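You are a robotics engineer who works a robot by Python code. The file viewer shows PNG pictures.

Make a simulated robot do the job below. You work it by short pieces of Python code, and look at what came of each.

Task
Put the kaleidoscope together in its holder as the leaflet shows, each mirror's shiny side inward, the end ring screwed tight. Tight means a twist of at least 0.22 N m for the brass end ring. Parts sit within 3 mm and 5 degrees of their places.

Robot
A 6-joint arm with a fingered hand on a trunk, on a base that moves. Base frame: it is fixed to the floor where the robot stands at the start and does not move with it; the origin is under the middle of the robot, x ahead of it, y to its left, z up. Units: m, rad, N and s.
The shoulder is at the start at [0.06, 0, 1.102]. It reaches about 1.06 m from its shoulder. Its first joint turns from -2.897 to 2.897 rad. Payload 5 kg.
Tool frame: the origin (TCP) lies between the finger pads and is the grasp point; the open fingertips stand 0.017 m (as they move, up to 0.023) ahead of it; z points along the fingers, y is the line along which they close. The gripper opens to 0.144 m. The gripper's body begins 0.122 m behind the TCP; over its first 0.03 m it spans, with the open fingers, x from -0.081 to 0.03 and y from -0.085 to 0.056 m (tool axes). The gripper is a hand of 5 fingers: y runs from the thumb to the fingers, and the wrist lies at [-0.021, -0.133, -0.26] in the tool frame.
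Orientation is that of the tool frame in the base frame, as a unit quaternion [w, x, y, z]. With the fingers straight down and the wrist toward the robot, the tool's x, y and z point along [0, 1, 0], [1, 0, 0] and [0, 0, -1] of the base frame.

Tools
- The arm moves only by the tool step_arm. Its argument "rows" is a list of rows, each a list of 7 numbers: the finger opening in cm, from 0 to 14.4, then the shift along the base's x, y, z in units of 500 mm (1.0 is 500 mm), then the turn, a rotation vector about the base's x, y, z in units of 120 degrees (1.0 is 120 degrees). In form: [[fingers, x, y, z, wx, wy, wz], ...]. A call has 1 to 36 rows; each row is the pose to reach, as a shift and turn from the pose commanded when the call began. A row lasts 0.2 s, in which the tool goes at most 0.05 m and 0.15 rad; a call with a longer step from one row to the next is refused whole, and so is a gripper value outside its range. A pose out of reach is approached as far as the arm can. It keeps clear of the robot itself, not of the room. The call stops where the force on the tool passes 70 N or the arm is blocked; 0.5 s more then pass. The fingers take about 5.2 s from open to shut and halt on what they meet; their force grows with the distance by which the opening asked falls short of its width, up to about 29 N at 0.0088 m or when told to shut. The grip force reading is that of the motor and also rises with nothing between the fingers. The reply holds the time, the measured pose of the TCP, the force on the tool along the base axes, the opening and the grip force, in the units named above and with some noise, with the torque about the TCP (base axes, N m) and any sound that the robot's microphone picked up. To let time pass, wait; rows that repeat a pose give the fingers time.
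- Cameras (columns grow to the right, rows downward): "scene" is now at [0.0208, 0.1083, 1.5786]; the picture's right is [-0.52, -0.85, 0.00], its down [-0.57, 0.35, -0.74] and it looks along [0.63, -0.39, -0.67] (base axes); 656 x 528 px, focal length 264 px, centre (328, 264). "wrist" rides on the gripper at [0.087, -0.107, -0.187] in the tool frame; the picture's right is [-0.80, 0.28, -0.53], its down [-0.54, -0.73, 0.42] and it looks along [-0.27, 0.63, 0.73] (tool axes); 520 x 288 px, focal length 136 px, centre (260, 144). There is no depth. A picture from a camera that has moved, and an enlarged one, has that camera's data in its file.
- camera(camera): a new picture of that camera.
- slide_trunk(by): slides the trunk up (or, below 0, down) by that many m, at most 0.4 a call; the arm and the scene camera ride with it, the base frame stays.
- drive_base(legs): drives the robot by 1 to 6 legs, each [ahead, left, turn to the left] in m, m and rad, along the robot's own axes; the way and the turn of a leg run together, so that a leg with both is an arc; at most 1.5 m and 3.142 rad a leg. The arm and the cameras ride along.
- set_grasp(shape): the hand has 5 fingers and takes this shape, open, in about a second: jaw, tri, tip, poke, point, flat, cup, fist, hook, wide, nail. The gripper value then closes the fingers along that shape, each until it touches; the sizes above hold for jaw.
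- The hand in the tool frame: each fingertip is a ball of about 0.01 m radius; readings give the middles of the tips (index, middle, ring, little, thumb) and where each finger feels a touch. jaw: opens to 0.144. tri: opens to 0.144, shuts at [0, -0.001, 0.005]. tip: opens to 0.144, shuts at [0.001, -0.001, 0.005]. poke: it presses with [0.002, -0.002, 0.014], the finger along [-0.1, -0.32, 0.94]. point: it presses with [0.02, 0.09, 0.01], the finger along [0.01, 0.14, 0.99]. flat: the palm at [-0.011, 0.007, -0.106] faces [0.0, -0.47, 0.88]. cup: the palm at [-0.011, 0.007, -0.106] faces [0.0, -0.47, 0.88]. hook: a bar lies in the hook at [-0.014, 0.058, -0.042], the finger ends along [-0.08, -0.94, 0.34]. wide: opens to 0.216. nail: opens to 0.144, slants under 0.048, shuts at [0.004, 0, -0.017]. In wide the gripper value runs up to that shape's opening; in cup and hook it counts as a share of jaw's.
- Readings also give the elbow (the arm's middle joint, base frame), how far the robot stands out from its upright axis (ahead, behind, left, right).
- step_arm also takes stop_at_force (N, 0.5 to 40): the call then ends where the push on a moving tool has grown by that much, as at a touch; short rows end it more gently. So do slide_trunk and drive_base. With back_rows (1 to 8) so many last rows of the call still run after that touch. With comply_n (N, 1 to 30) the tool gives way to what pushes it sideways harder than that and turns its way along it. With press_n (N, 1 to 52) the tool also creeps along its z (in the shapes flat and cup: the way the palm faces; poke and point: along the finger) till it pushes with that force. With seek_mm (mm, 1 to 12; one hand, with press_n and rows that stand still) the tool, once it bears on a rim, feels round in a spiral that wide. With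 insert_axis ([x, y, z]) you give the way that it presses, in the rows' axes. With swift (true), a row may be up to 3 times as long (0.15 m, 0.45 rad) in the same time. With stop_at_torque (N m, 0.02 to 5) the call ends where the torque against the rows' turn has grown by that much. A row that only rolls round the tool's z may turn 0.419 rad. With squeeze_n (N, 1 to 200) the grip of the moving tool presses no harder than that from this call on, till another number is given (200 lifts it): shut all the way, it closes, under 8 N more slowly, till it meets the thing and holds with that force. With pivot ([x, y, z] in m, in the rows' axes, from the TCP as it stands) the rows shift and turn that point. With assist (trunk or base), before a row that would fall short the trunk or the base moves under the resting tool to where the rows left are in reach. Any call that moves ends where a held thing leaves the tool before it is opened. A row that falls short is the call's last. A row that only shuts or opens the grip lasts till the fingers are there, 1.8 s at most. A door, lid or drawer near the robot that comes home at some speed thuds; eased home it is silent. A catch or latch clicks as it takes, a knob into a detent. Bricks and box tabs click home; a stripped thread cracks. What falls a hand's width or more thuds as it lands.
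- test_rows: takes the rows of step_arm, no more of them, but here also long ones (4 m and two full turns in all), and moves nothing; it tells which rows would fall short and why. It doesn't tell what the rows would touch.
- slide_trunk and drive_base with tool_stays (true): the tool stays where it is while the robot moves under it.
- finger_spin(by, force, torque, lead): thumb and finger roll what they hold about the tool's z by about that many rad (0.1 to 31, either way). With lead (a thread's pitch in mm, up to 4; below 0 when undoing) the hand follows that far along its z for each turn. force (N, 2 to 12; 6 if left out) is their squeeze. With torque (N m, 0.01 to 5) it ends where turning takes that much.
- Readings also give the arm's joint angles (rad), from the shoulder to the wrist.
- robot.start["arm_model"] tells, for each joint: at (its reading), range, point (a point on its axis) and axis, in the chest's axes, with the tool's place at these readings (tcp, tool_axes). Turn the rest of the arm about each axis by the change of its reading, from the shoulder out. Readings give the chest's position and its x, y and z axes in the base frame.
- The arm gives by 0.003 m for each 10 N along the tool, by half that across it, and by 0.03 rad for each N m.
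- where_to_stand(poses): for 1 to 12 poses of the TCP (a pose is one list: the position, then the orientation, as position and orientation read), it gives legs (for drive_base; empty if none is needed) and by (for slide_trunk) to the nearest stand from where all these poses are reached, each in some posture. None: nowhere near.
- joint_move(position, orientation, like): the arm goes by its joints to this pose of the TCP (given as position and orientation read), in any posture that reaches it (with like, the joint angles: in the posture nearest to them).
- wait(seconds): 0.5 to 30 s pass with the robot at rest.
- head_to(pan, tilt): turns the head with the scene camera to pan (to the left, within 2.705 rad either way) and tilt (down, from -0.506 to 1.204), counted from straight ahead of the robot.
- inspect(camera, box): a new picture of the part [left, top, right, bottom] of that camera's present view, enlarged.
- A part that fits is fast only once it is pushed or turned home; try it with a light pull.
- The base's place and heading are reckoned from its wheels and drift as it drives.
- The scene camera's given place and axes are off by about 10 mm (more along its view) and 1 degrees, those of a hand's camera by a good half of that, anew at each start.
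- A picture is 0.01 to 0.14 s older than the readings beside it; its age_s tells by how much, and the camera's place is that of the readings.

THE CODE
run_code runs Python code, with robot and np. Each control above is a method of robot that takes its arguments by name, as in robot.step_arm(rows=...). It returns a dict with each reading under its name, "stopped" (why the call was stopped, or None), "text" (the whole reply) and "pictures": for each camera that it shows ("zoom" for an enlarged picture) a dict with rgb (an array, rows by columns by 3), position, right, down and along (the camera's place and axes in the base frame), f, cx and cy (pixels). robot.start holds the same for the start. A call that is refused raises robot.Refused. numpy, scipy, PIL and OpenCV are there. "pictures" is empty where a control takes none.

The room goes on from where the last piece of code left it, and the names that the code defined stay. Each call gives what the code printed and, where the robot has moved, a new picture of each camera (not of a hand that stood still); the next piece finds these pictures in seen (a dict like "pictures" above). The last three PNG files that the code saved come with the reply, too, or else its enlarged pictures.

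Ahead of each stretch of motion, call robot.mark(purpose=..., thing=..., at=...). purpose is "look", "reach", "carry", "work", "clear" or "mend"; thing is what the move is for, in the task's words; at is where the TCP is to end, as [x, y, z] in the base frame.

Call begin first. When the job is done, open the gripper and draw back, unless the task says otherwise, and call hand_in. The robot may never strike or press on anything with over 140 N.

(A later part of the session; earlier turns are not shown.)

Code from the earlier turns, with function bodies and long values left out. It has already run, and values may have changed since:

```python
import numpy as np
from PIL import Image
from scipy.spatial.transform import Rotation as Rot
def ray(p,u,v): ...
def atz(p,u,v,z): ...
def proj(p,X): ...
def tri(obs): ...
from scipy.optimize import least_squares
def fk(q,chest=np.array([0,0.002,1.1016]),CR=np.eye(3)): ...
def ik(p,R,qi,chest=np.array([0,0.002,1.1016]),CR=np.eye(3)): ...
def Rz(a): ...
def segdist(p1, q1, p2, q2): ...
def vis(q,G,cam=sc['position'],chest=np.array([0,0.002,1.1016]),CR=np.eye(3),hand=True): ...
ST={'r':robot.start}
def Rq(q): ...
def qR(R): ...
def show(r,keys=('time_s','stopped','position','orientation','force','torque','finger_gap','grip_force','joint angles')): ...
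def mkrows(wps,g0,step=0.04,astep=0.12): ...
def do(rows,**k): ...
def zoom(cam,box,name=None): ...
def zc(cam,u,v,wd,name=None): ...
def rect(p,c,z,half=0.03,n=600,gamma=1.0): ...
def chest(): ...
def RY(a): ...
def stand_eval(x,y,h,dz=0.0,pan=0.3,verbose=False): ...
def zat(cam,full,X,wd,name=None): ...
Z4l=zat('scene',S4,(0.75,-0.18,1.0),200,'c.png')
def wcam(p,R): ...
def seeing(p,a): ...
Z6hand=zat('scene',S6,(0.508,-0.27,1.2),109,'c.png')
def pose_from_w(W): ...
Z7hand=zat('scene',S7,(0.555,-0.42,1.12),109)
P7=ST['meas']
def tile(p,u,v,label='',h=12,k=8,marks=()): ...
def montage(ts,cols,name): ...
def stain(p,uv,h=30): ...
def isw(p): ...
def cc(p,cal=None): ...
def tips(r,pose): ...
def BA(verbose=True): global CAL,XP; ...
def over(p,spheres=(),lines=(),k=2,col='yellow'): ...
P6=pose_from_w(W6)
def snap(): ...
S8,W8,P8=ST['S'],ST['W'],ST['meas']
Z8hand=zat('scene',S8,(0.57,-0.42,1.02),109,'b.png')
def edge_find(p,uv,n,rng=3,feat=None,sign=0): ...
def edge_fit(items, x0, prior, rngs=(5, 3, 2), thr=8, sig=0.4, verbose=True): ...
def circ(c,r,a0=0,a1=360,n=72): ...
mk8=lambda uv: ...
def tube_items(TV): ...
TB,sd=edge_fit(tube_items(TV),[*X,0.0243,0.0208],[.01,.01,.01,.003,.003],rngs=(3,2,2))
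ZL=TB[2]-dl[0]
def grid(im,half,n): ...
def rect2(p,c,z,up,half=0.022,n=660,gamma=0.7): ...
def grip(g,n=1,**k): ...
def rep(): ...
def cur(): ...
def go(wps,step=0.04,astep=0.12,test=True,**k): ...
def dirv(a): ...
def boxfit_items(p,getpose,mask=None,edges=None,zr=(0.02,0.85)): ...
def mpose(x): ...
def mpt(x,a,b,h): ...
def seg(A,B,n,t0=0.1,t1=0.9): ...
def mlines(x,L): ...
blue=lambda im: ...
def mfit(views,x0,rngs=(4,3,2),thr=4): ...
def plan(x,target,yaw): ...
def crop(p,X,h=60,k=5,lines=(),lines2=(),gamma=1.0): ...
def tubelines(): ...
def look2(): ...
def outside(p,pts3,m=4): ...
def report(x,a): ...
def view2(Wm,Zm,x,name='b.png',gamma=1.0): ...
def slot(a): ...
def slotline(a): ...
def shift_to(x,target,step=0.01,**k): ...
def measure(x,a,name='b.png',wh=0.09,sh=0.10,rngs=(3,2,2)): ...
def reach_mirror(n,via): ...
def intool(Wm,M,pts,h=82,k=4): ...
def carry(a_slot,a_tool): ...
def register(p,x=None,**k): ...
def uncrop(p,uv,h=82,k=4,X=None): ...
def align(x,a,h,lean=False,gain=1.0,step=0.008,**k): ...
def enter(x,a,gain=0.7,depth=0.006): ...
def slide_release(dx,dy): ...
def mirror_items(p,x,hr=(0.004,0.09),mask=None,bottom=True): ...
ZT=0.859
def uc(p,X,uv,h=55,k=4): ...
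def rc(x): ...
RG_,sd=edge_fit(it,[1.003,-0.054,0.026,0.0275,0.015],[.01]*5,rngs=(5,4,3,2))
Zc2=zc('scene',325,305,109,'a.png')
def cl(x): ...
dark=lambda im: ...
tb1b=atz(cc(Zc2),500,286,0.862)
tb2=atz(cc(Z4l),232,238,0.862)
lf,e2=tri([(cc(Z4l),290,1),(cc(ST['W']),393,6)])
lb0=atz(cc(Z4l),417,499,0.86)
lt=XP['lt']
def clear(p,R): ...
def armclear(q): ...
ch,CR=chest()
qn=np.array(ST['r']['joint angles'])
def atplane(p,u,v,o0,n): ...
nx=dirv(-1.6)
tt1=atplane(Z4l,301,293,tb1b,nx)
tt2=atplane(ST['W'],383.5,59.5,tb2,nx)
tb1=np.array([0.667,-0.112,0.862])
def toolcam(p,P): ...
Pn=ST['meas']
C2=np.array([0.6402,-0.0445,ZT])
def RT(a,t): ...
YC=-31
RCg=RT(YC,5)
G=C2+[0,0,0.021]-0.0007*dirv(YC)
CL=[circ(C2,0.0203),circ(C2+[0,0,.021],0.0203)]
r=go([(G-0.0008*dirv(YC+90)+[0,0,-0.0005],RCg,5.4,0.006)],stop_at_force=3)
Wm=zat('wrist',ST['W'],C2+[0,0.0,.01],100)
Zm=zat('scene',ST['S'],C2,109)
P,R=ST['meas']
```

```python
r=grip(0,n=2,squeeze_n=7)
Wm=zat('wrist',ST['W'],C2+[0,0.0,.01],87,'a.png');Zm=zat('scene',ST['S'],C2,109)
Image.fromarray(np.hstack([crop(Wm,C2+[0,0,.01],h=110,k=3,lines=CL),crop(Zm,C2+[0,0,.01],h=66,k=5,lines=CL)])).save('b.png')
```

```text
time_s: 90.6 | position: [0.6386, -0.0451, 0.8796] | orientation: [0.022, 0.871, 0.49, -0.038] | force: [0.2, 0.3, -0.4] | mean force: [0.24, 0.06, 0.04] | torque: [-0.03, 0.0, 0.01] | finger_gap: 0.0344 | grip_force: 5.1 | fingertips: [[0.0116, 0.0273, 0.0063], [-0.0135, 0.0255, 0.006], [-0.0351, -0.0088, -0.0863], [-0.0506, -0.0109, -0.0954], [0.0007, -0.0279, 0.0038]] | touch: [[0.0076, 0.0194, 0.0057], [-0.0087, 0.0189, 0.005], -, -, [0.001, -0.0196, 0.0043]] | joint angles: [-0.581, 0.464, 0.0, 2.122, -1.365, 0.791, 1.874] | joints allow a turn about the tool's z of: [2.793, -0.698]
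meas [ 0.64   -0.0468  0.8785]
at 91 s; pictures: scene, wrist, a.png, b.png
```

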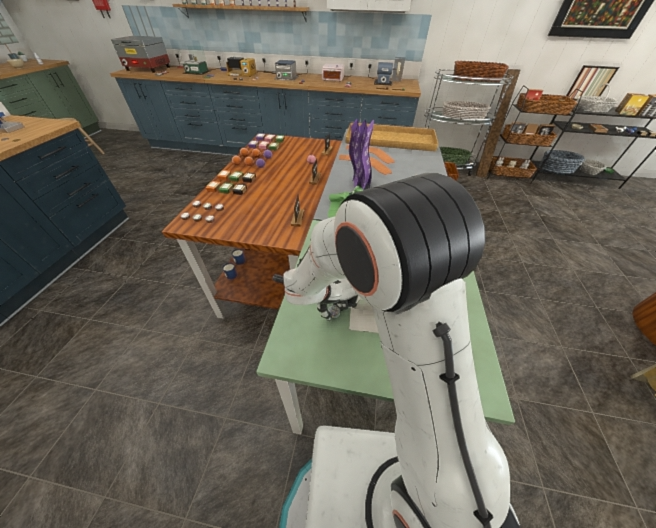

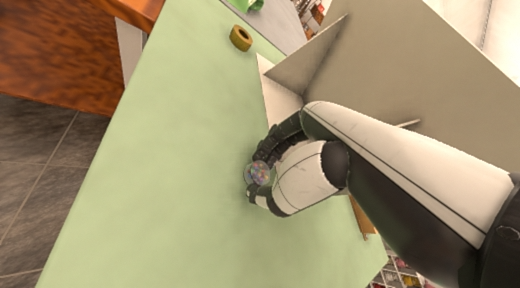

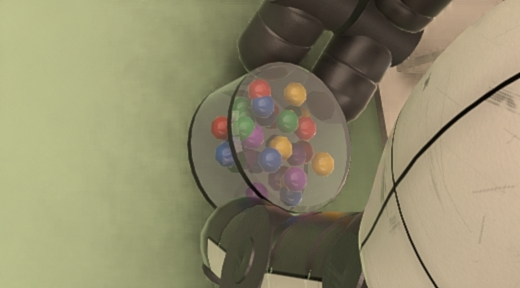

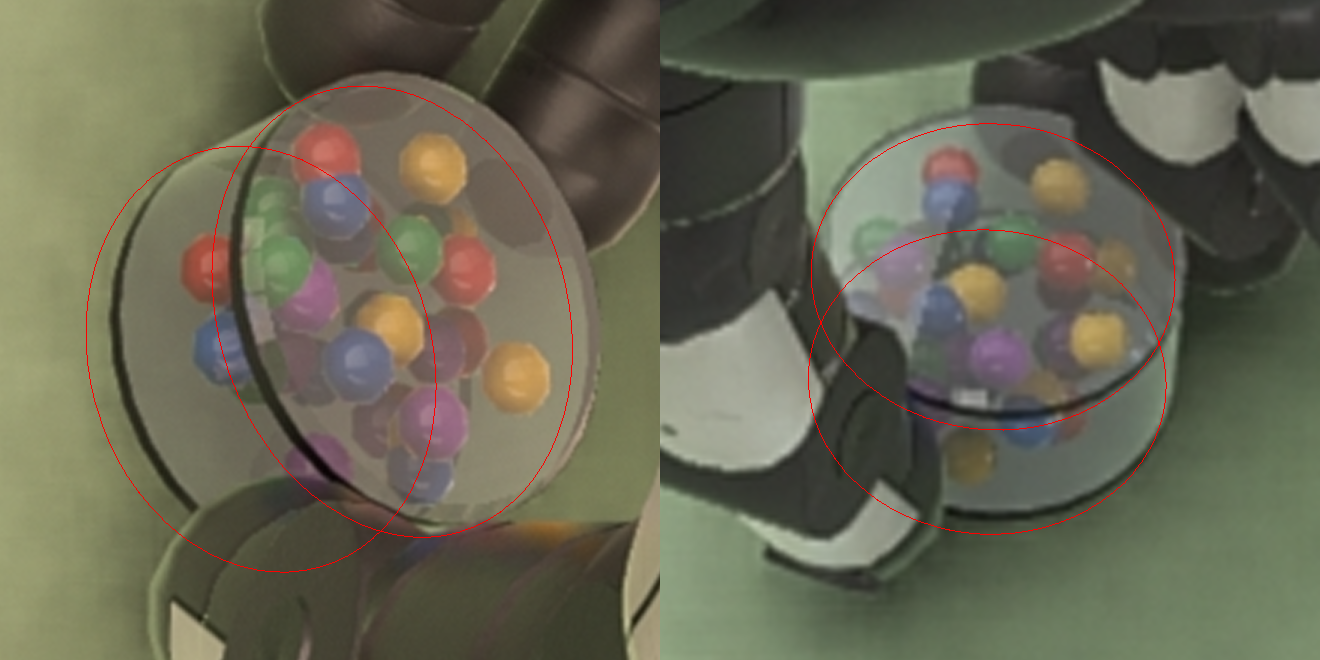

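```python
p,R=cur();RP=RT(20,5);H=np.array([TB[0],TB[1],TB[2]+0.0205+0.02])
robot.mark(purpose='carry',thing='bead cell',at=[float(TB[0]),float(TB[1]),1.049])
wps=[(p+[0.002,0.008,0.018],R,0,0.012),((0.66,0.0,0.97),R,0,0.025),((0.685,-0.01,1.13),R,0,0.035),((0.70,-0.07,1.20),RT(-22,5),0,0.04),((0.725,-0.27,1.20),RT(5,5),0,0.042),(H+[-0.003,0.02,0.06],RP,0,0.035),(H,RP,0,0.016)]
for w_ in wps: print(clear(np.array(w_[0]),w_[1]))
r=go(wps)
Wm=zat('wrist',ST['W'],TB[:3]+[0,0,0.015],87,'a.png');Zm=zat('scene',ST['S'],TB[:3]+[0,0,0.02],109)
Image.fromarray(np.hstack([crop(Wm,TB[:3]+[0,0,.018],h=132,k=2.5,lines2=tubelines()[:2]),crop(Zm,TB[:3]+[0,0,.018],h=82.5,k=4,lines2=tubelines()[:2])])).save('b.png')
```

```text
[0.035, 0.023, 0.039, 0.029, 0.089]
[0.057, 0.064, 0.095, 0.088, 0.131]
[0.139, 0.067, 0.079, 0.081, 0.127]
[0.2, 0.12, 0.105, 0.067, 0.087]
[0.207, 0.178, 0.125, 0.109, 0.122]
[0.233, 0.243, 0.182, 0.177, 0.208]
[0.22, 0.231, 0.17, 0.165, 0.196]
time_s: 97.3 | position: [0.7413, -0.4182, 1.0758] | force: [1.1, 0.2, -0.7] | torque: [-0.02, 0.01, 0.0] | finger_gap: 0.0323 | grip_force: 7.2 | fingertips: [[0.0119, 0.027, 0.0054], [-0.0122, 0.0266, 0.0058], [-0.0351, -0.0064, -0.0929], [-0.0525, -0.0079, -0.0997], [-0.0004, -0.029, 0.0043]] | touch: [[0.0084, 0.0203, 0.0066], [-0.0095, 0.0192, 0.0052], -, -, [-0.0003, -0.0197, 0.0061]] | joint angles: [0.489, 0.295, 0.0, 1.773, 0.482, 0.784, -1.522] | joints allow a turn about the tool's z of: [0.349, -1.396]
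err mm [0.1 1.  0.2] deg [-0.23  0.25 -0.45] pic [-0.4 -0.2 -0.5]
at 97 s; pictures: scene, wrist, a.png, b.png
```

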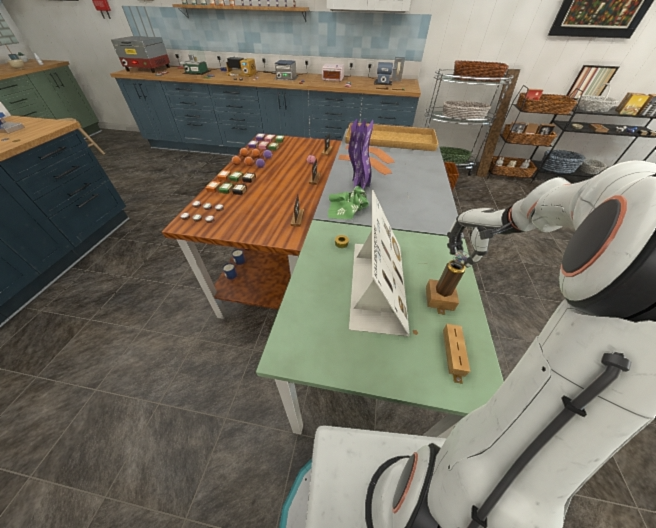

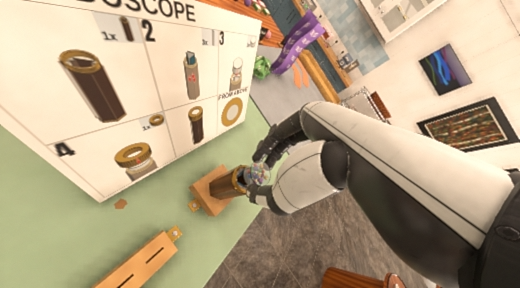

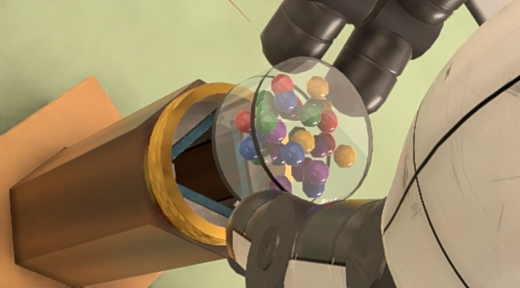

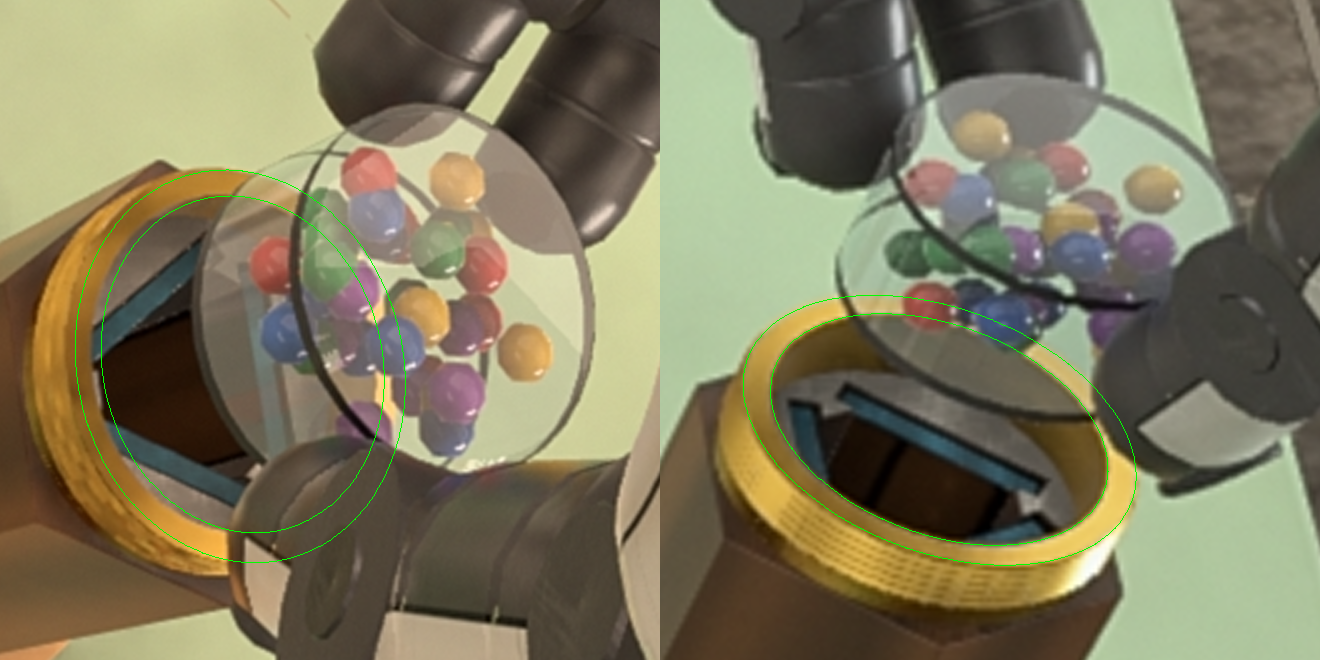

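```python
def cpose(x): return x[:3],Rot.from_rotvec([x[3],x[4],0]).as_matrix()
def ccirc(x,r_,h,a0=0,a1=360,n=72):
    o,R=cpose(x);return o+circ([0,0,h],r_,a0,a1,n)@R.T
def azim(p,X):
    d=cc(p)['position']-np.array(X);return np.degrees(np.arctan2(d[1],d[0]))
def wrist_loc(Wm,mask):
    # 3D shift of the wrist camera from collar (near) and the stain and holder screw (wide apart)
    Wr=register(Wm,None,extra=mask,slots=False);uvc=proj(cc(Wr),TB[:3])
    Ws=zat('wrist',ST['W'],XP['stain'],100);uvs=stain(Ws,proj(cc(Ws),XP['stain']),h=50)
    def f(d): return np.r_[(proj(cc(Wm),TB[:3]-d)-uvc)/0.3,(proj(cc(Ws),XP['stain']-d)-uvs)/1.5,d/0.0015]
    s=least_squares(f,np.zeros(3),x_scale=0.001);print('wrist shift mm',(s.x*1000).round(2),s.fun.round(1))
    return {**Wm,'position':Wm['position']+s.x},s.x
def occl(p,x,r_=0.0225,h=0.021):
    ms=[outside(p,np.vstack([ccirc(x,r_,0),ccirc(x,r_,h)]),2)]+[outside(p,t+0.015*np.random.RandomState(0).randn(200,3)/np.linalg.norm(np.random.RandomState(0).randn(200,3),axis=1)[:,None],2) for t in tips(ST['r'],ST['meas'])[[0,1,4]]]
    return lambda uv:np.all([m(uv) for m in ms],0)
XC=np.array([TB[0],TB[1],1.0555,0,0])
Wr,dW=wrist_loc(Wm,occl(Wm,XC));Zr=register(Zm,None,extra=occl(Zm,XC),slots=False)
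print('TCP by wrist',ST['meas'][0]+dW,'rel',ST['meas'][0]+dW-TB[:3])
CRAD,CH=0.0205,0.021
def cview(Wr,Zr,x,r_=None,h=None,name='b.png',dz=0.018):
    r_=r_ or CRAD;h=h or CH;L=[ccirc(x,r_,0),ccirc(x,r_,h)]
    Image.fromarray(np.hstack([crop(Wr,TB[:3]+[0,0,dz],h=132,k=2.5,lines=L,lines2=tubelines()[:2]),crop(Zr,TB[:3]+[0,0,dz],h=82.5,k=4,lines=L,lines2=tubelines()[:2])])).save(name)
def cfit(Wr,Zr,x,zs=0.001,rngs=(6,4,2)):
    aw,az=azim(Wr,x[:3]),azim(Zr,x[:3]);lum=lambda im:im.mean(2)
    it=[(Wr,lambda x:ccirc(x,x[5],0,aw-75,aw+15,30),None,lum,1),(Wr,lambda x:ccirc(x,x[5],x[6],aw+105,aw+180,30),None,lum,1),(Wr,lambda x:ccirc(x,x[5],x[6],aw+200,aw+260,30),None,lum,-1),(Wr,lambda x:ccirc(x,x[5],x[6],aw-70,aw+20,30),None,lum,-1),
        (Zr,lambda x:ccirc(x,x[5],0,az-80,az+35,30),None,lum,1),(Zr,lambda x:ccirc(x,x[5],x[6],az+115,az+165,20),None,lum,1),(Zr,lambda x:ccirc(x,x[5],x[6],az-70,az+30,30),None,lum,-1)]
    x,sd=edge_fit(it,np.r_[x[:5],CRAD,CH],[.004,.004,zs,.1,.1,.0003,.0005],rngs=rngs,thr=3,sig=0.8)
    print('rel mm',((x[:3]-TB[:3])*1000).round(2),'tilt',np.degrees(x[3:5]).round(1),x[5:],(sd[:3]*1000).round(2));return x
XC=cfit(Wr,Zr,XC);cview(Wr,Zr,XC,*XC[5:7])
```

```text
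[(4, -0.71, 0.71), (41, -0.0, 0.21)]
reg mm [-0.42  1.08]
wrist shift mm [ 0.99 -0.93  0.01] [-0.  -0.   0.3  0.3  0.7 -0.6  0. ]
[(8, 0.25, 0.29), (57, 0.06, 0.14)]
reg mm [-0. -0.]
TCP by wrist [ 0.7419 -0.4203  1.0751] rel [ 0.0006 -0.0011  0.04  ]
[(7, -0.52, 0.52), (28, -0.02, 0.18), (24, 0.08, 0.08), (30, 0.03, 0.16), (25, 0.07, 0.12), (15, -0.04, 0.06), (27, -0.07, 0.13)]
rel mm [ 0.7  -0.68 21.29] tilt [-0.2  0.5] [0.0205 0.0215] [0.2  0.11 0.2 ]
at 97 s; pictures: b.png
```

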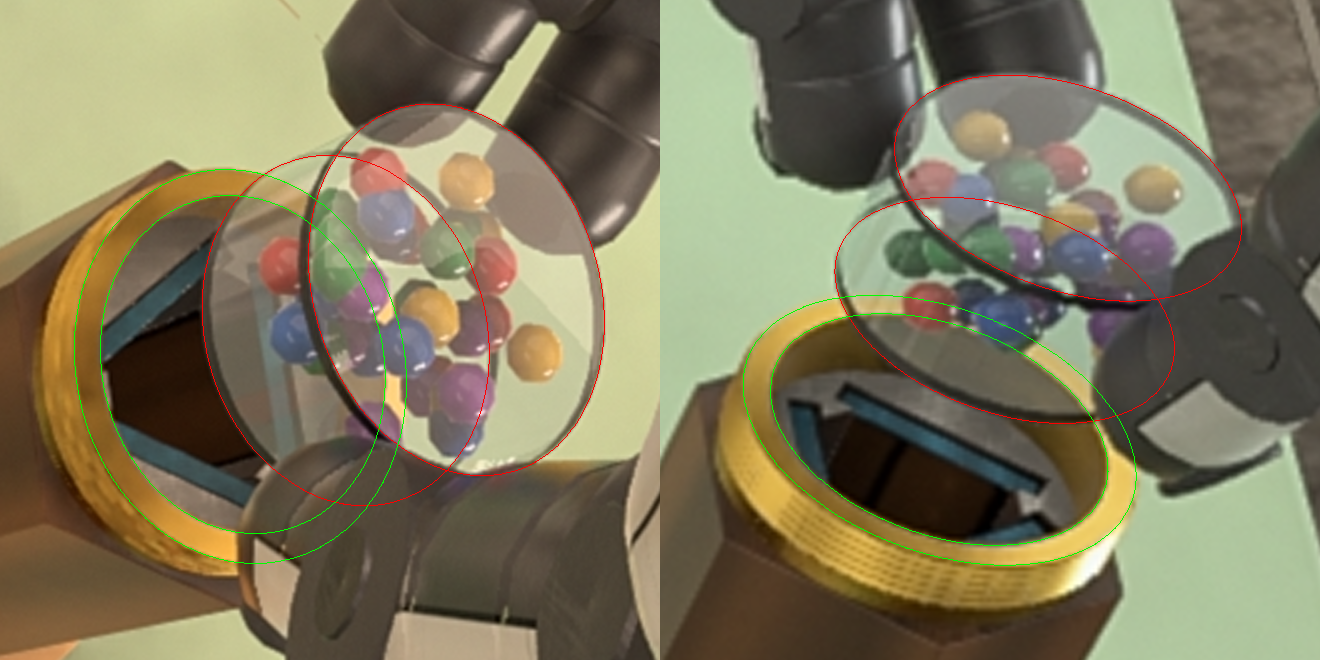

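```python
CH=0.0215
def cmove(x,h,gain=1.0,step=0.007,**k):
    p,R=cur();d=TB[:3]+[0,0,h]-x[:3];d[:2]*=gain;z0=rep()[0][2]
    r=go([(p+d,R,0,step)],**k);x=x.copy();x[:2]=TB[:2];x[2]+=rep()[0][2]-z0;return r,x
def cmeasure(x):
    Wm=zat('wrist',ST['W'],TB[:3]+[0,0,0.01],87,'a.png');Zm=zat('scene',ST['S'],TB[:3]+[0,0,0.02],109)
    def ex(p):
        a=azim(p,TB[:3]);ok=proj(cc(p),circ(TB[:3],0.0225,a-110,a+10));return lambda uv:np.linalg.norm(uv[:,None]-ok[None],axis=2).min(1)<12
    return Wm,Zm
r,XC=cmove(XC,0.0025,gain=0.8)
Wm,Zm=cmeasure(XC)
# edges of the tube's hexagonal body, learnt from the previous registered view, serve for registration while the collar is hidden
def hexv(k,x,z): return np.array([TB[0],TB[1],z])+x*dirv(84.8+30+60*k)
cview(Wm,Zm,XC,dz=0.008)
```

```text
time_s: 98.3 | position: [0.7402, -0.4179, 1.0558] | force: [0.1, -0.5, -0.3] | torque: [0.0, 0.0, -0.03] | finger_gap: 0.0329 | grip_force: 7.1 | fingertips: [[0.0119, 0.027, 0.0054], [-0.0122, 0.0266, 0.0058], [-0.0351, -0.0064, -0.0929], [-0.0525, -0.0079, -0.0997], [-0.0001, -0.0285, 0.0035]] | touch: [[0.0081, 0.0203, 0.0062], [-0.009, 0.0191, 0.0044], -, -, [0.0, -0.0207, 0.0037]] | joint angles: [0.489, 0.314, 0.0, 1.798, 0.529, 0.744, -1.555] | joints allow a turn about the tool's z of: [0.349, -1.396]
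err mm [-0.5  0.7 -1. ] deg [-0.13  0.18 -0.44] pic [ 0.   0.6 -1.5]
at 98 s; pictures: scene, wrist, a.png, b.png
```

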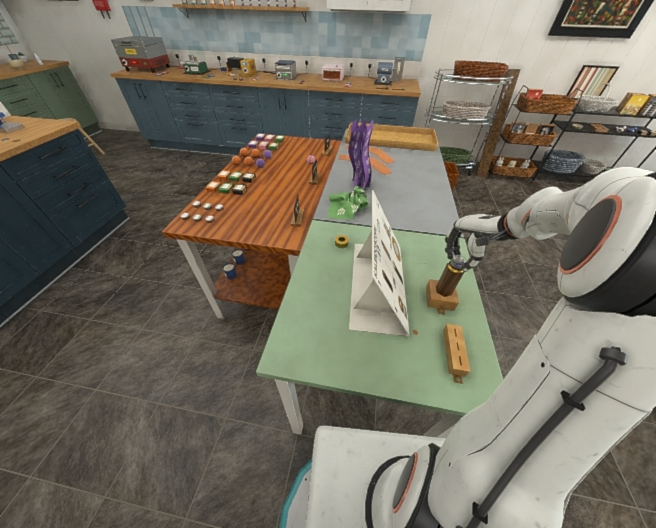

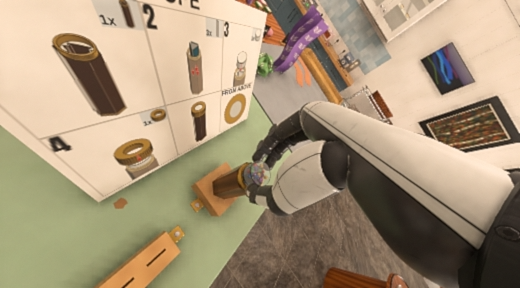

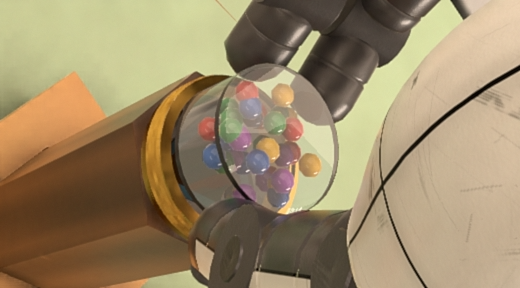

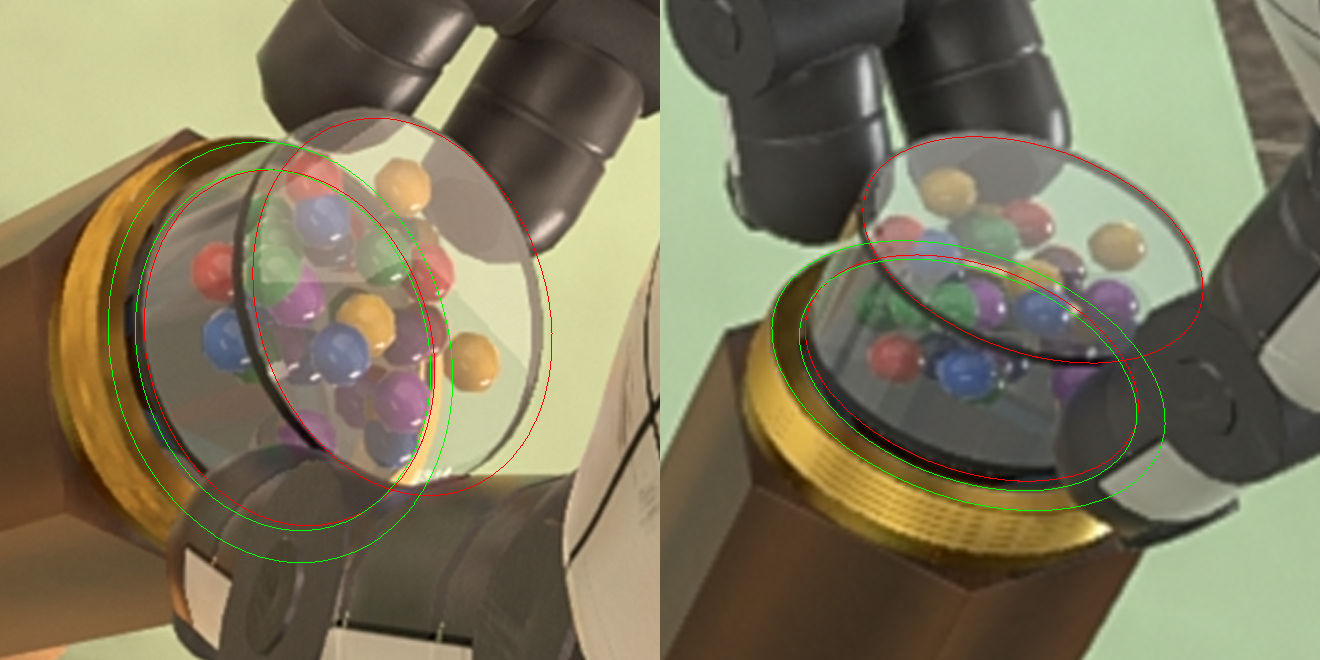

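```python
p,R=cur();d=-0.0003*dirv(65);z0=rep()[0][2]
r=go([(p+d+[0,0,-0.0007],R,0),(p+d+[0,0,-0.009],R,0,0.0013)],stop_at_force=2.0);print(r['stopped'])
XC[2]=TB[2]+0.002+rep()[0][2]-z0
Wm,Zm=cmeasure(XC);cview(Wm,Zm,XC,dz=0.008)
```

```text
time_s: 100.3 | position: [0.7399, -0.4192, 1.0502] | force: [-0.6, 0.3, 0.4] | torque: [-0.03, 0.0, 0.03] | finger_gap: 0.0327 | grip_force: 7.5 | fingertips: [[0.0119, 0.027, 0.0054], [-0.0116, 0.0261, 0.0048], [-0.0351, -0.0064, -0.0929], [-0.0525, -0.0079, -0.0997], [-0.0001, -0.0285, 0.0035]] | touch: [[0.0083, 0.0204, 0.0063], [-0.008, 0.0187, 0.0079], -, -, [-0.0007, -0.02, 0.0033]] | joint angles: [0.49, 0.321, 0.0, 1.801, 0.545, 0.733, -1.569] | joints allow a turn about the tool's z of: [0.349, -1.396] | stopped in row 7: the force on the tool changed by as much as was asked; the commanded pose now lies on the row's line, as far along as the tool got
err mm [-0.7 -0.3  2.4] deg [-0.13  0.18 -0.44] pic [ 0.4 -0.3  2.5]
stopped in row 7: the force on the tool changed by as much as was asked; the commanded pose now lies on the row's line, as far along as the tool got
at 100 s; pictures: scene, wrist, a.png, b.png
```

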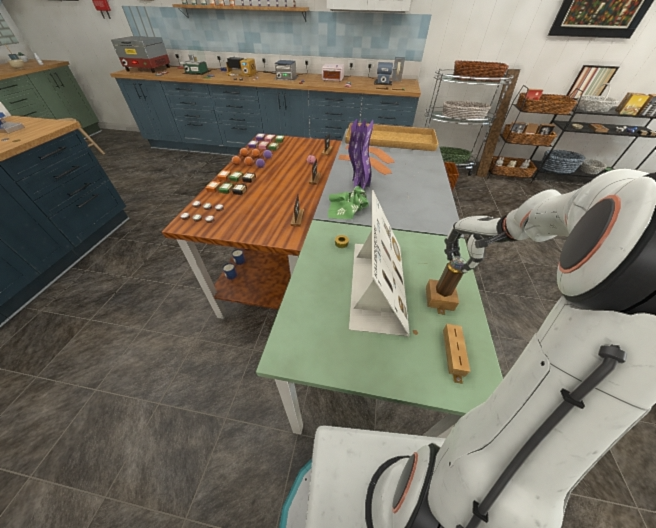

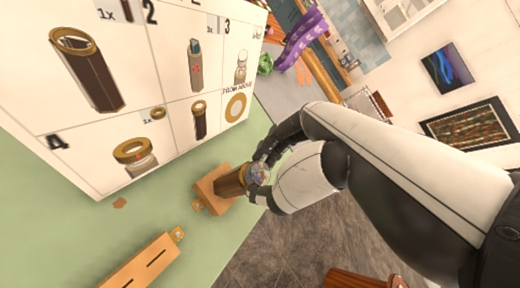

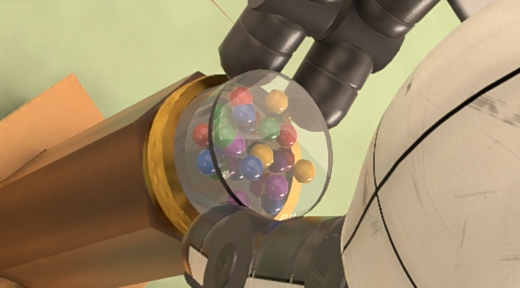

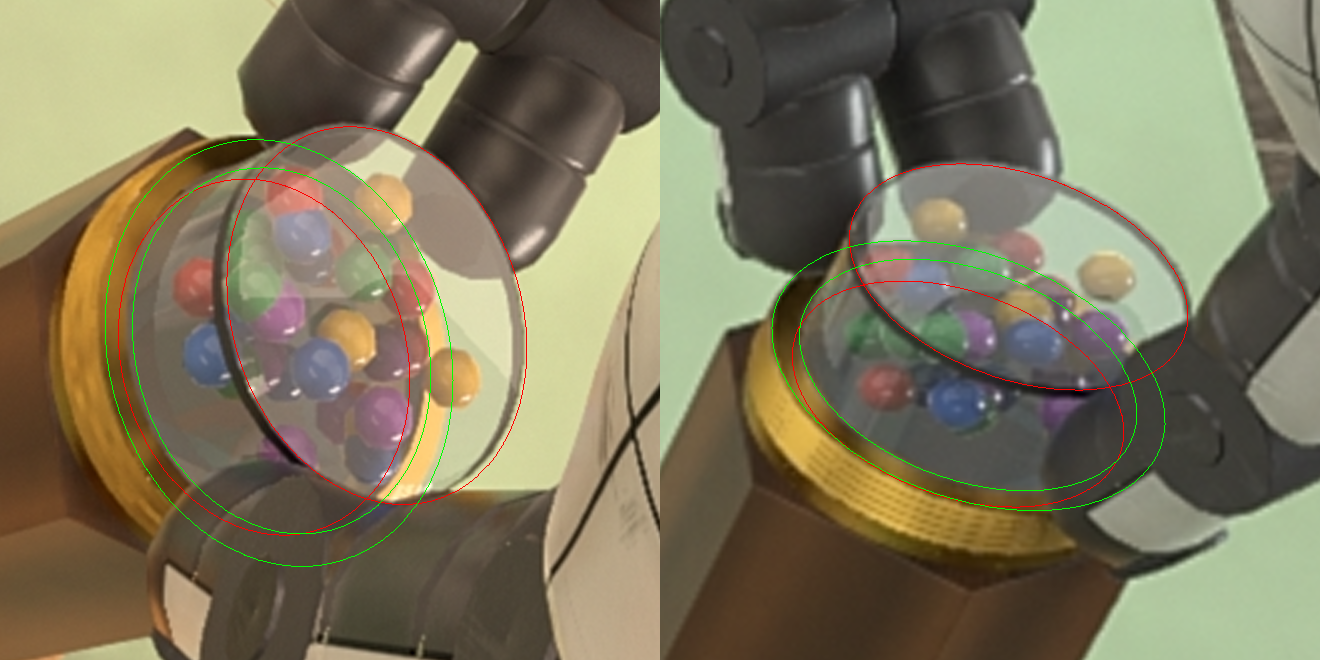

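```python
robot.mark(purpose='clear',thing='bead cell',at=[float(TB[0]),float(TB[1]),1.09])
r=grip(5.2)
XC=np.array([TB[0],TB[1],ZL,0,0])
Wm,Zm=cmeasure(XC);cview(Wm,Zm,XC,dz=0.004)
```

```text
time_s: 102.0 | position: [0.74, -0.4193, 1.05] | orientation: [0.035, 0.576, 0.816, -0.027] | force: [-0.3, -0.9, 0.0] | mean force: [0.03, 0.09, -0.06] | torque: [0.0, 0.03, 0.03] | finger_gap: 0.0517 | grip_force: 0.1 | fingertips: [[0.0115, 0.0358, 0.0053], [-0.0121, 0.0365, 0.0044], [-0.035, -0.0109, -0.0798], [-0.0521, -0.0105, -0.0877], [0.0001, -0.0381, 0.0042]] | joint angles: [0.49, 0.321, 0.0, 1.801, 0.543, 0.733, -1.569] | joints allow a turn about the tool's z of: [0.349, -1.396]
meas [ 0.741  -0.4192  1.0501]
at 102 s; pictures: scene, wrist, a.png, b.png
```

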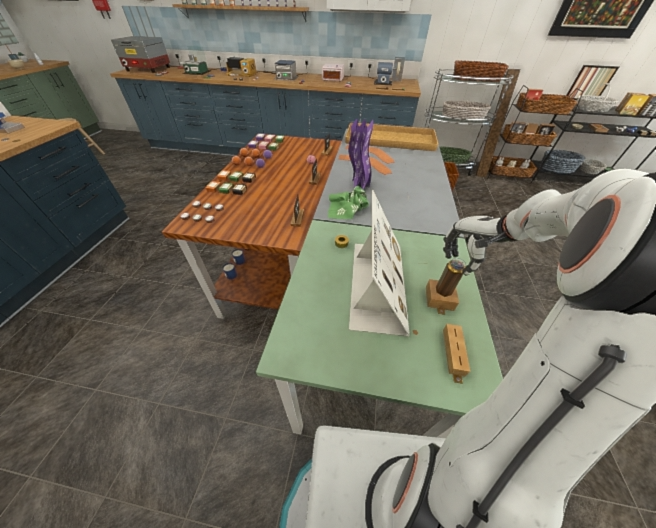

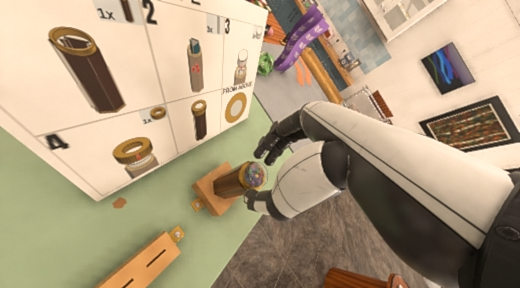

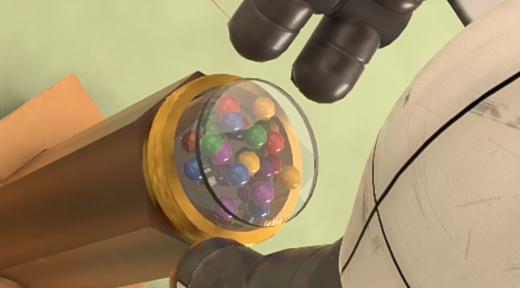

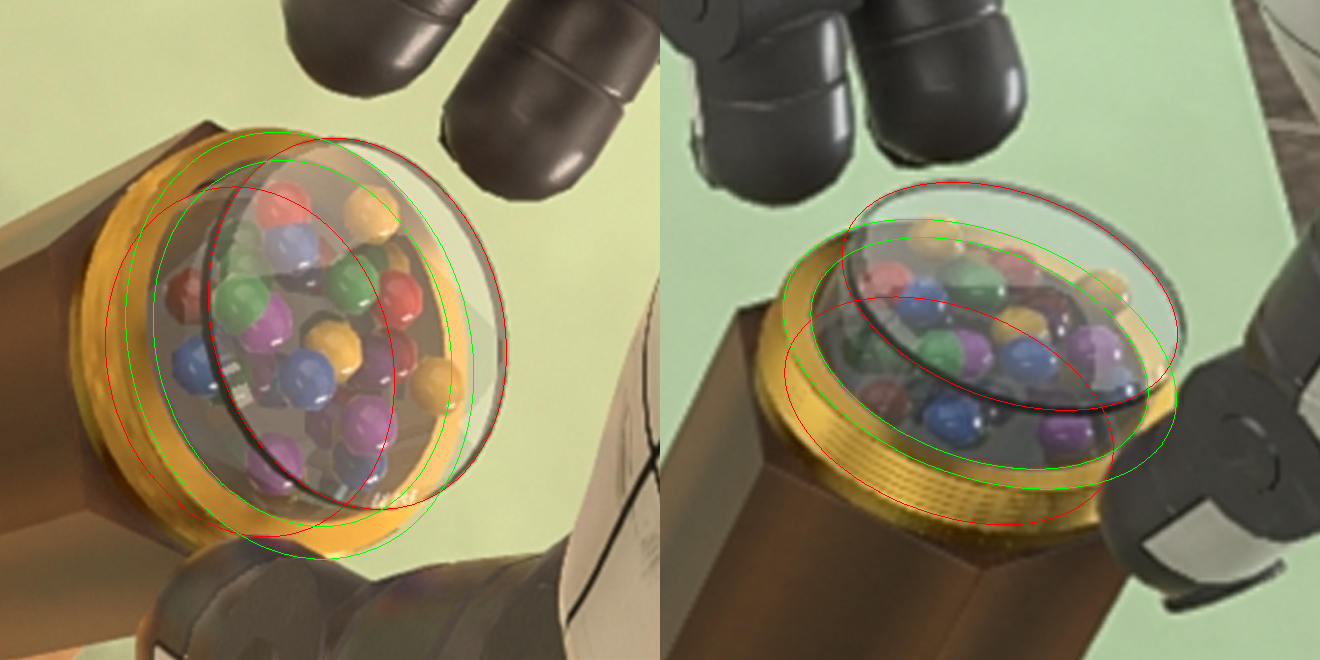

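```python
RC=np.array([RG_[0],RG_[1],ZT]);YR=-20
G=RC+[0,0,0.020]
p,R=cur();ch,CR=chest()
wps=[(p+[0,0,0.03],R,5.6,0.016),((0.79,-0.31,1.20),RY(5),7.0,0.04),((0.89,-0.07,1.20),RY(YR),7.8,0.045),((0.96,-0.035,1.06),RY(YR),7.8,0.035),(G+[-0.008,0.006,0.085],RY(YR),7.8,0.028),(G+[0,0,0.048],RY(YR),7.8,0.014)]
qn=np.array(ST['r']['joint angles'])
for w_ in wps:
    qn,e=ik(np.array(w_[0]),w_[1],qn,ch,CR);print(clear(np.array(w_[0]),w_[1]),armclear(qn),qn.round(2),round(e,4))
robot.mark(purpose='reach',thing='brass end ring',at=G.tolist())
r=go(wps)
RL=[circ(RC,0.029),circ(RC+[0,0,.026],0.029),circ(RC+[0,0,.026],0.0158)]
Wm=zat('wrist',ST['W'],RC+[0,0,.03],130)
Image.fromarray(over(Wm,[(t,0.01) for t in tips(r,ST['meas'])[[0,1,4]]],RL)).save('a.png')
```

```text
[0.222, 0.233, 0.172, 0.167, 0.198] [0.361, 0.417, 0.381, 0.323, 0.292] [ 0.49  0.29  0.    1.77  0.47  0.79 -1.51] 0.0
[0.233, 0.211, 0.156, 0.142, 0.155] [0.363, 0.425, 0.395, 0.329, 0.285] [ 0.24  0.2   0.    1.59  0.05  0.88 -0.71] 0.0
[0.196, 0.116, 0.105, 0.07, 0.09] [0.309, 0.311, 0.307, 0.29, 0.239] [-0.28  0.53  0.    1.12 -0.76  1.16  0.47] 0.0
[0.061, 0.024, 0.067, 0.083, 0.105] [0.219, 0.2, 0.197, 0.18, 0.133] [-0.3   0.86  0.    0.93 -0.77  1.02  0.61] 0.0
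[0.014, 0.031, 0.077, 0.104, 0.093] [0.148, 0.128, 0.124, 0.101, 0.068] [-0.27  1.06  0.    0.81 -0.76  0.92  0.66] 0.0
[0.013, 0.04, 0.092, 0.102, 0.08] [0.123, 0.103, 0.096, 0.074, 0.054] [-0.26  1.13  0.    0.77 -0.76  0.88  0.68] 0.0
time_s: 108.1 | position: [1.0002, -0.0539, 0.9265] | force: [-0.1, 0.8, 0.0] | torque: [-0.01, -0.01, -0.01] | finger_gap: 0.0771 | grip_force: 0.2 | fingertips: [[0.0131, 0.0492, 0.0067], [-0.0119, 0.0487, 0.0059], [-0.0353, -0.0095, -0.0792], [-0.0521, -0.0105, -0.0877], [0.0002, -0.0502, 0.0041]] | joint angles: [-0.258, 1.117, 0.0, 0.799, -0.763, 0.86, 0.693] | joints allow a turn about the tool's z of: [0.349, -1.047]
err mm [-1.1 -0.1 -0.5] deg [-0.28 -0.2   0.37] pic [ 0.6 -1.2  1.5]
at 108 s; pictures: scene, wrist, a.png
```

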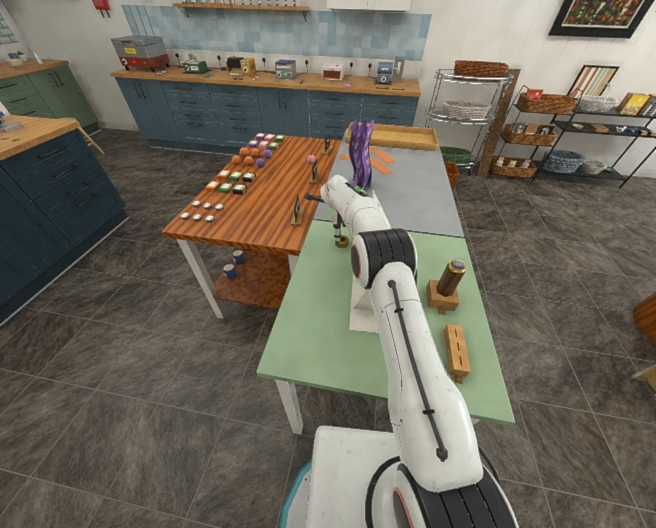

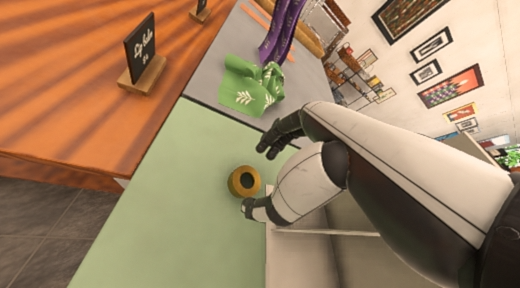

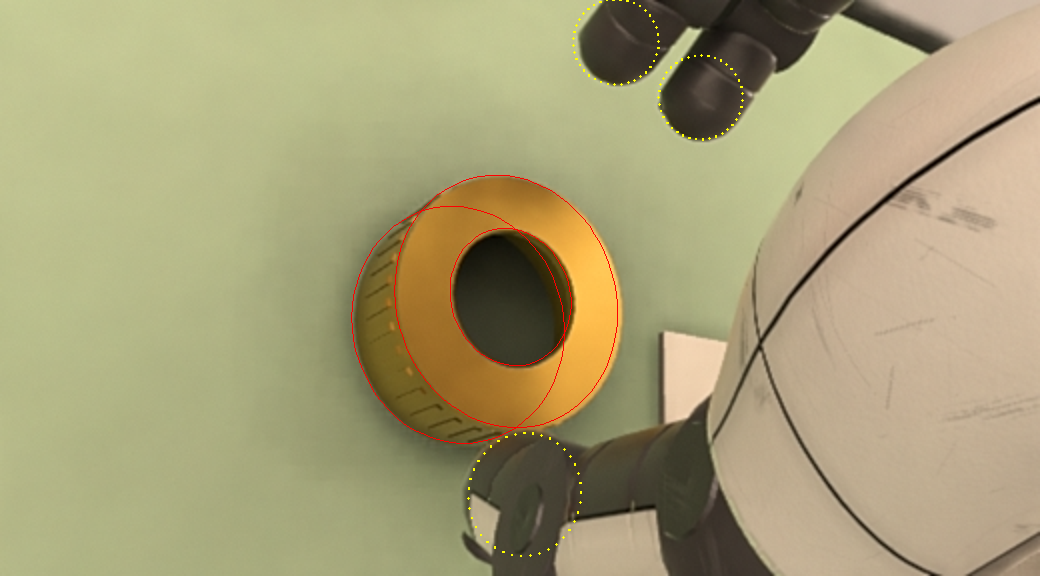

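```python
r=go([(G+[0.0003,-0.0003,0],RY(YR),7.2,0.009)])
Wm=zat('wrist',ST['W'],RC+[0,0,.02],110)
Image.fromarray(over(Wm,[(t,0.01) for t in tips(r,ST['meas'])[[0,1,4]]],RL)).save('a.png')
x,sd=edge_fit([(Wm,lambda x:circ([x[0],x[1],ZT+0.026],0.0158),None)],RC[:2],[.01,.01],rngs=(9,5,2))
P,R=ST['meas'];print(x,R.T@(np.r_[x,ZT+0.015]-P))
```

```text
time_s: 109.7 | position: [1.0007, -0.0536, 0.8793] | force: [-1.3, -0.3, -1.0] | torque: [-0.03, 0.02, -0.03] | finger_gap: 0.0721 | grip_force: 0.1 | fingertips: [[0.0133, 0.0459, 0.0064], [-0.0117, 0.0456, 0.0067], [-0.0344, -0.01, -0.0787], [-0.0512, -0.0111, -0.0889], [0.0, -0.0484, 0.0043]] | joint angles: [-0.258, 1.187, 0.0, 0.791, -0.784, 0.799, 0.759] | joints allow a turn about the tool's z of: [0.349, -1.047]
err mm [-0.9  0.5  0.3] deg [-0.19 -0.13  0.37] pic [-0.7 -0.5  0.6]
[(72, -0.41, 0.41)]
[ 0.9998 -0.0543] [-0.0001 -0.0012  0.0056]
at 110 s; pictures: scene, wrist, a.png
```

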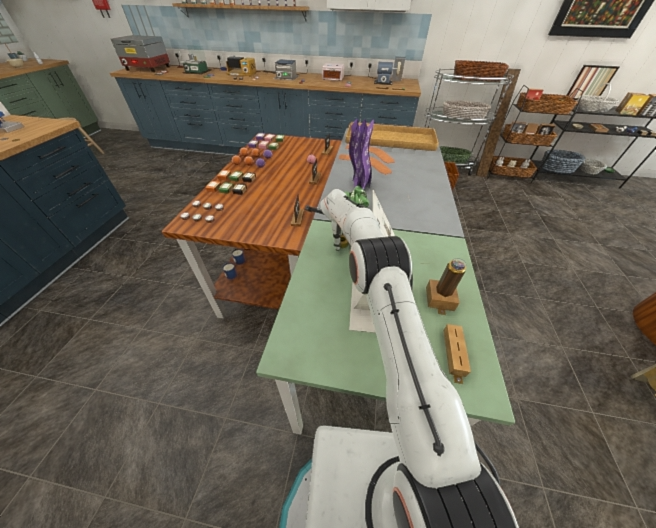

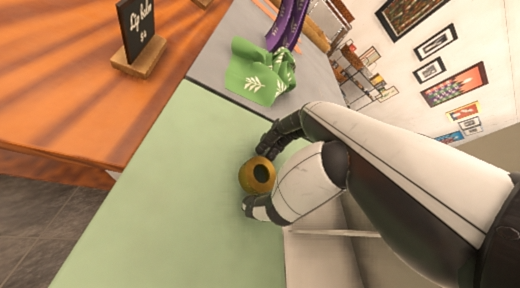

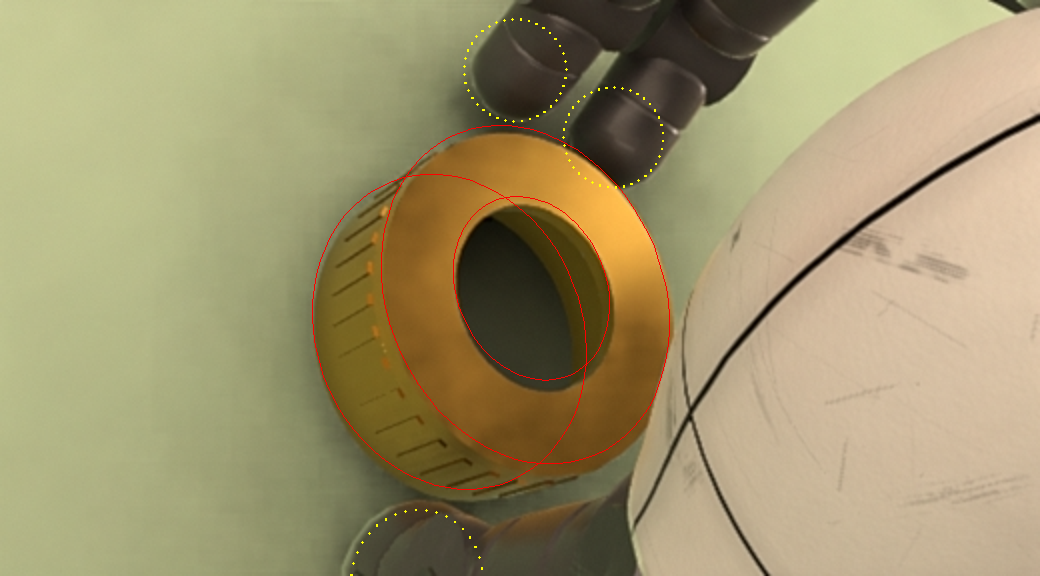

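```python
r=grip(0,n=2,squeeze_n=14)
Wg=zat('wrist',ST['W'],RC+[0,0,.02],100,'a.png');Pg=ST['meas']
aw=azim(Wg,RC)
x,sd=edge_fit([(Wg,lambda x:ccirc(x,0.0159,0.026),None),(Wg,lambda x:ccirc(x,0.029,0.026,aw+140,aw+260,40),None),(Wg,lambda x:ccirc(x,0.029,0,aw-50,aw+20,30),None)],[*RC,0,0],[.005,.005,.001,.05,.05],rngs=(9,5,2))
P,R=Pg;print(x,np.degrees(x[3:]),R.T@(x[:3]-P))
```

```text
time_s: 111.6 | position: [1.0005, -0.0537, 0.8796] | orientation: [0.003, 0.817, 0.576, 0.0] | force: [-0.2, 0.4, -0.1] | mean force: [-0.15, 0.33, 0.23] | torque: [-0.01, 0.0, 0.05] | finger_gap: 0.0486 | grip_force: 13.6 | fingertips: [[0.0122, 0.0324, 0.0056], [-0.0129, 0.0331, 0.0047], [-0.0348, -0.0104, -0.0872], [-0.0513, -0.0099, -0.0951], [-0.0007, -0.0371, 0.0037]] | touch: [[0.0094, 0.026, 0.0058], [-0.01, 0.0258, 0.005], -, -, [-0.0012, -0.0292, 0.0037]] | joint angles: [-0.258, 1.183, 0.0, 0.798, -0.785, 0.794, 0.764] | joints allow a turn about the tool's z of: [0.349, -1.047]
meas [ 1.0017 -0.0547  0.8796]
[(72, 0.13, 0.14), (38, -0.1, 0.13), (30, -0.05, 0.1)]
[ 1.0008 -0.0542  0.86   -0.0002 -0.0041] [-0.0121 -0.2324] [ 0.0003 -0.0012  0.0196]
at 112 s; pictures: scene, wrist, a.png
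```

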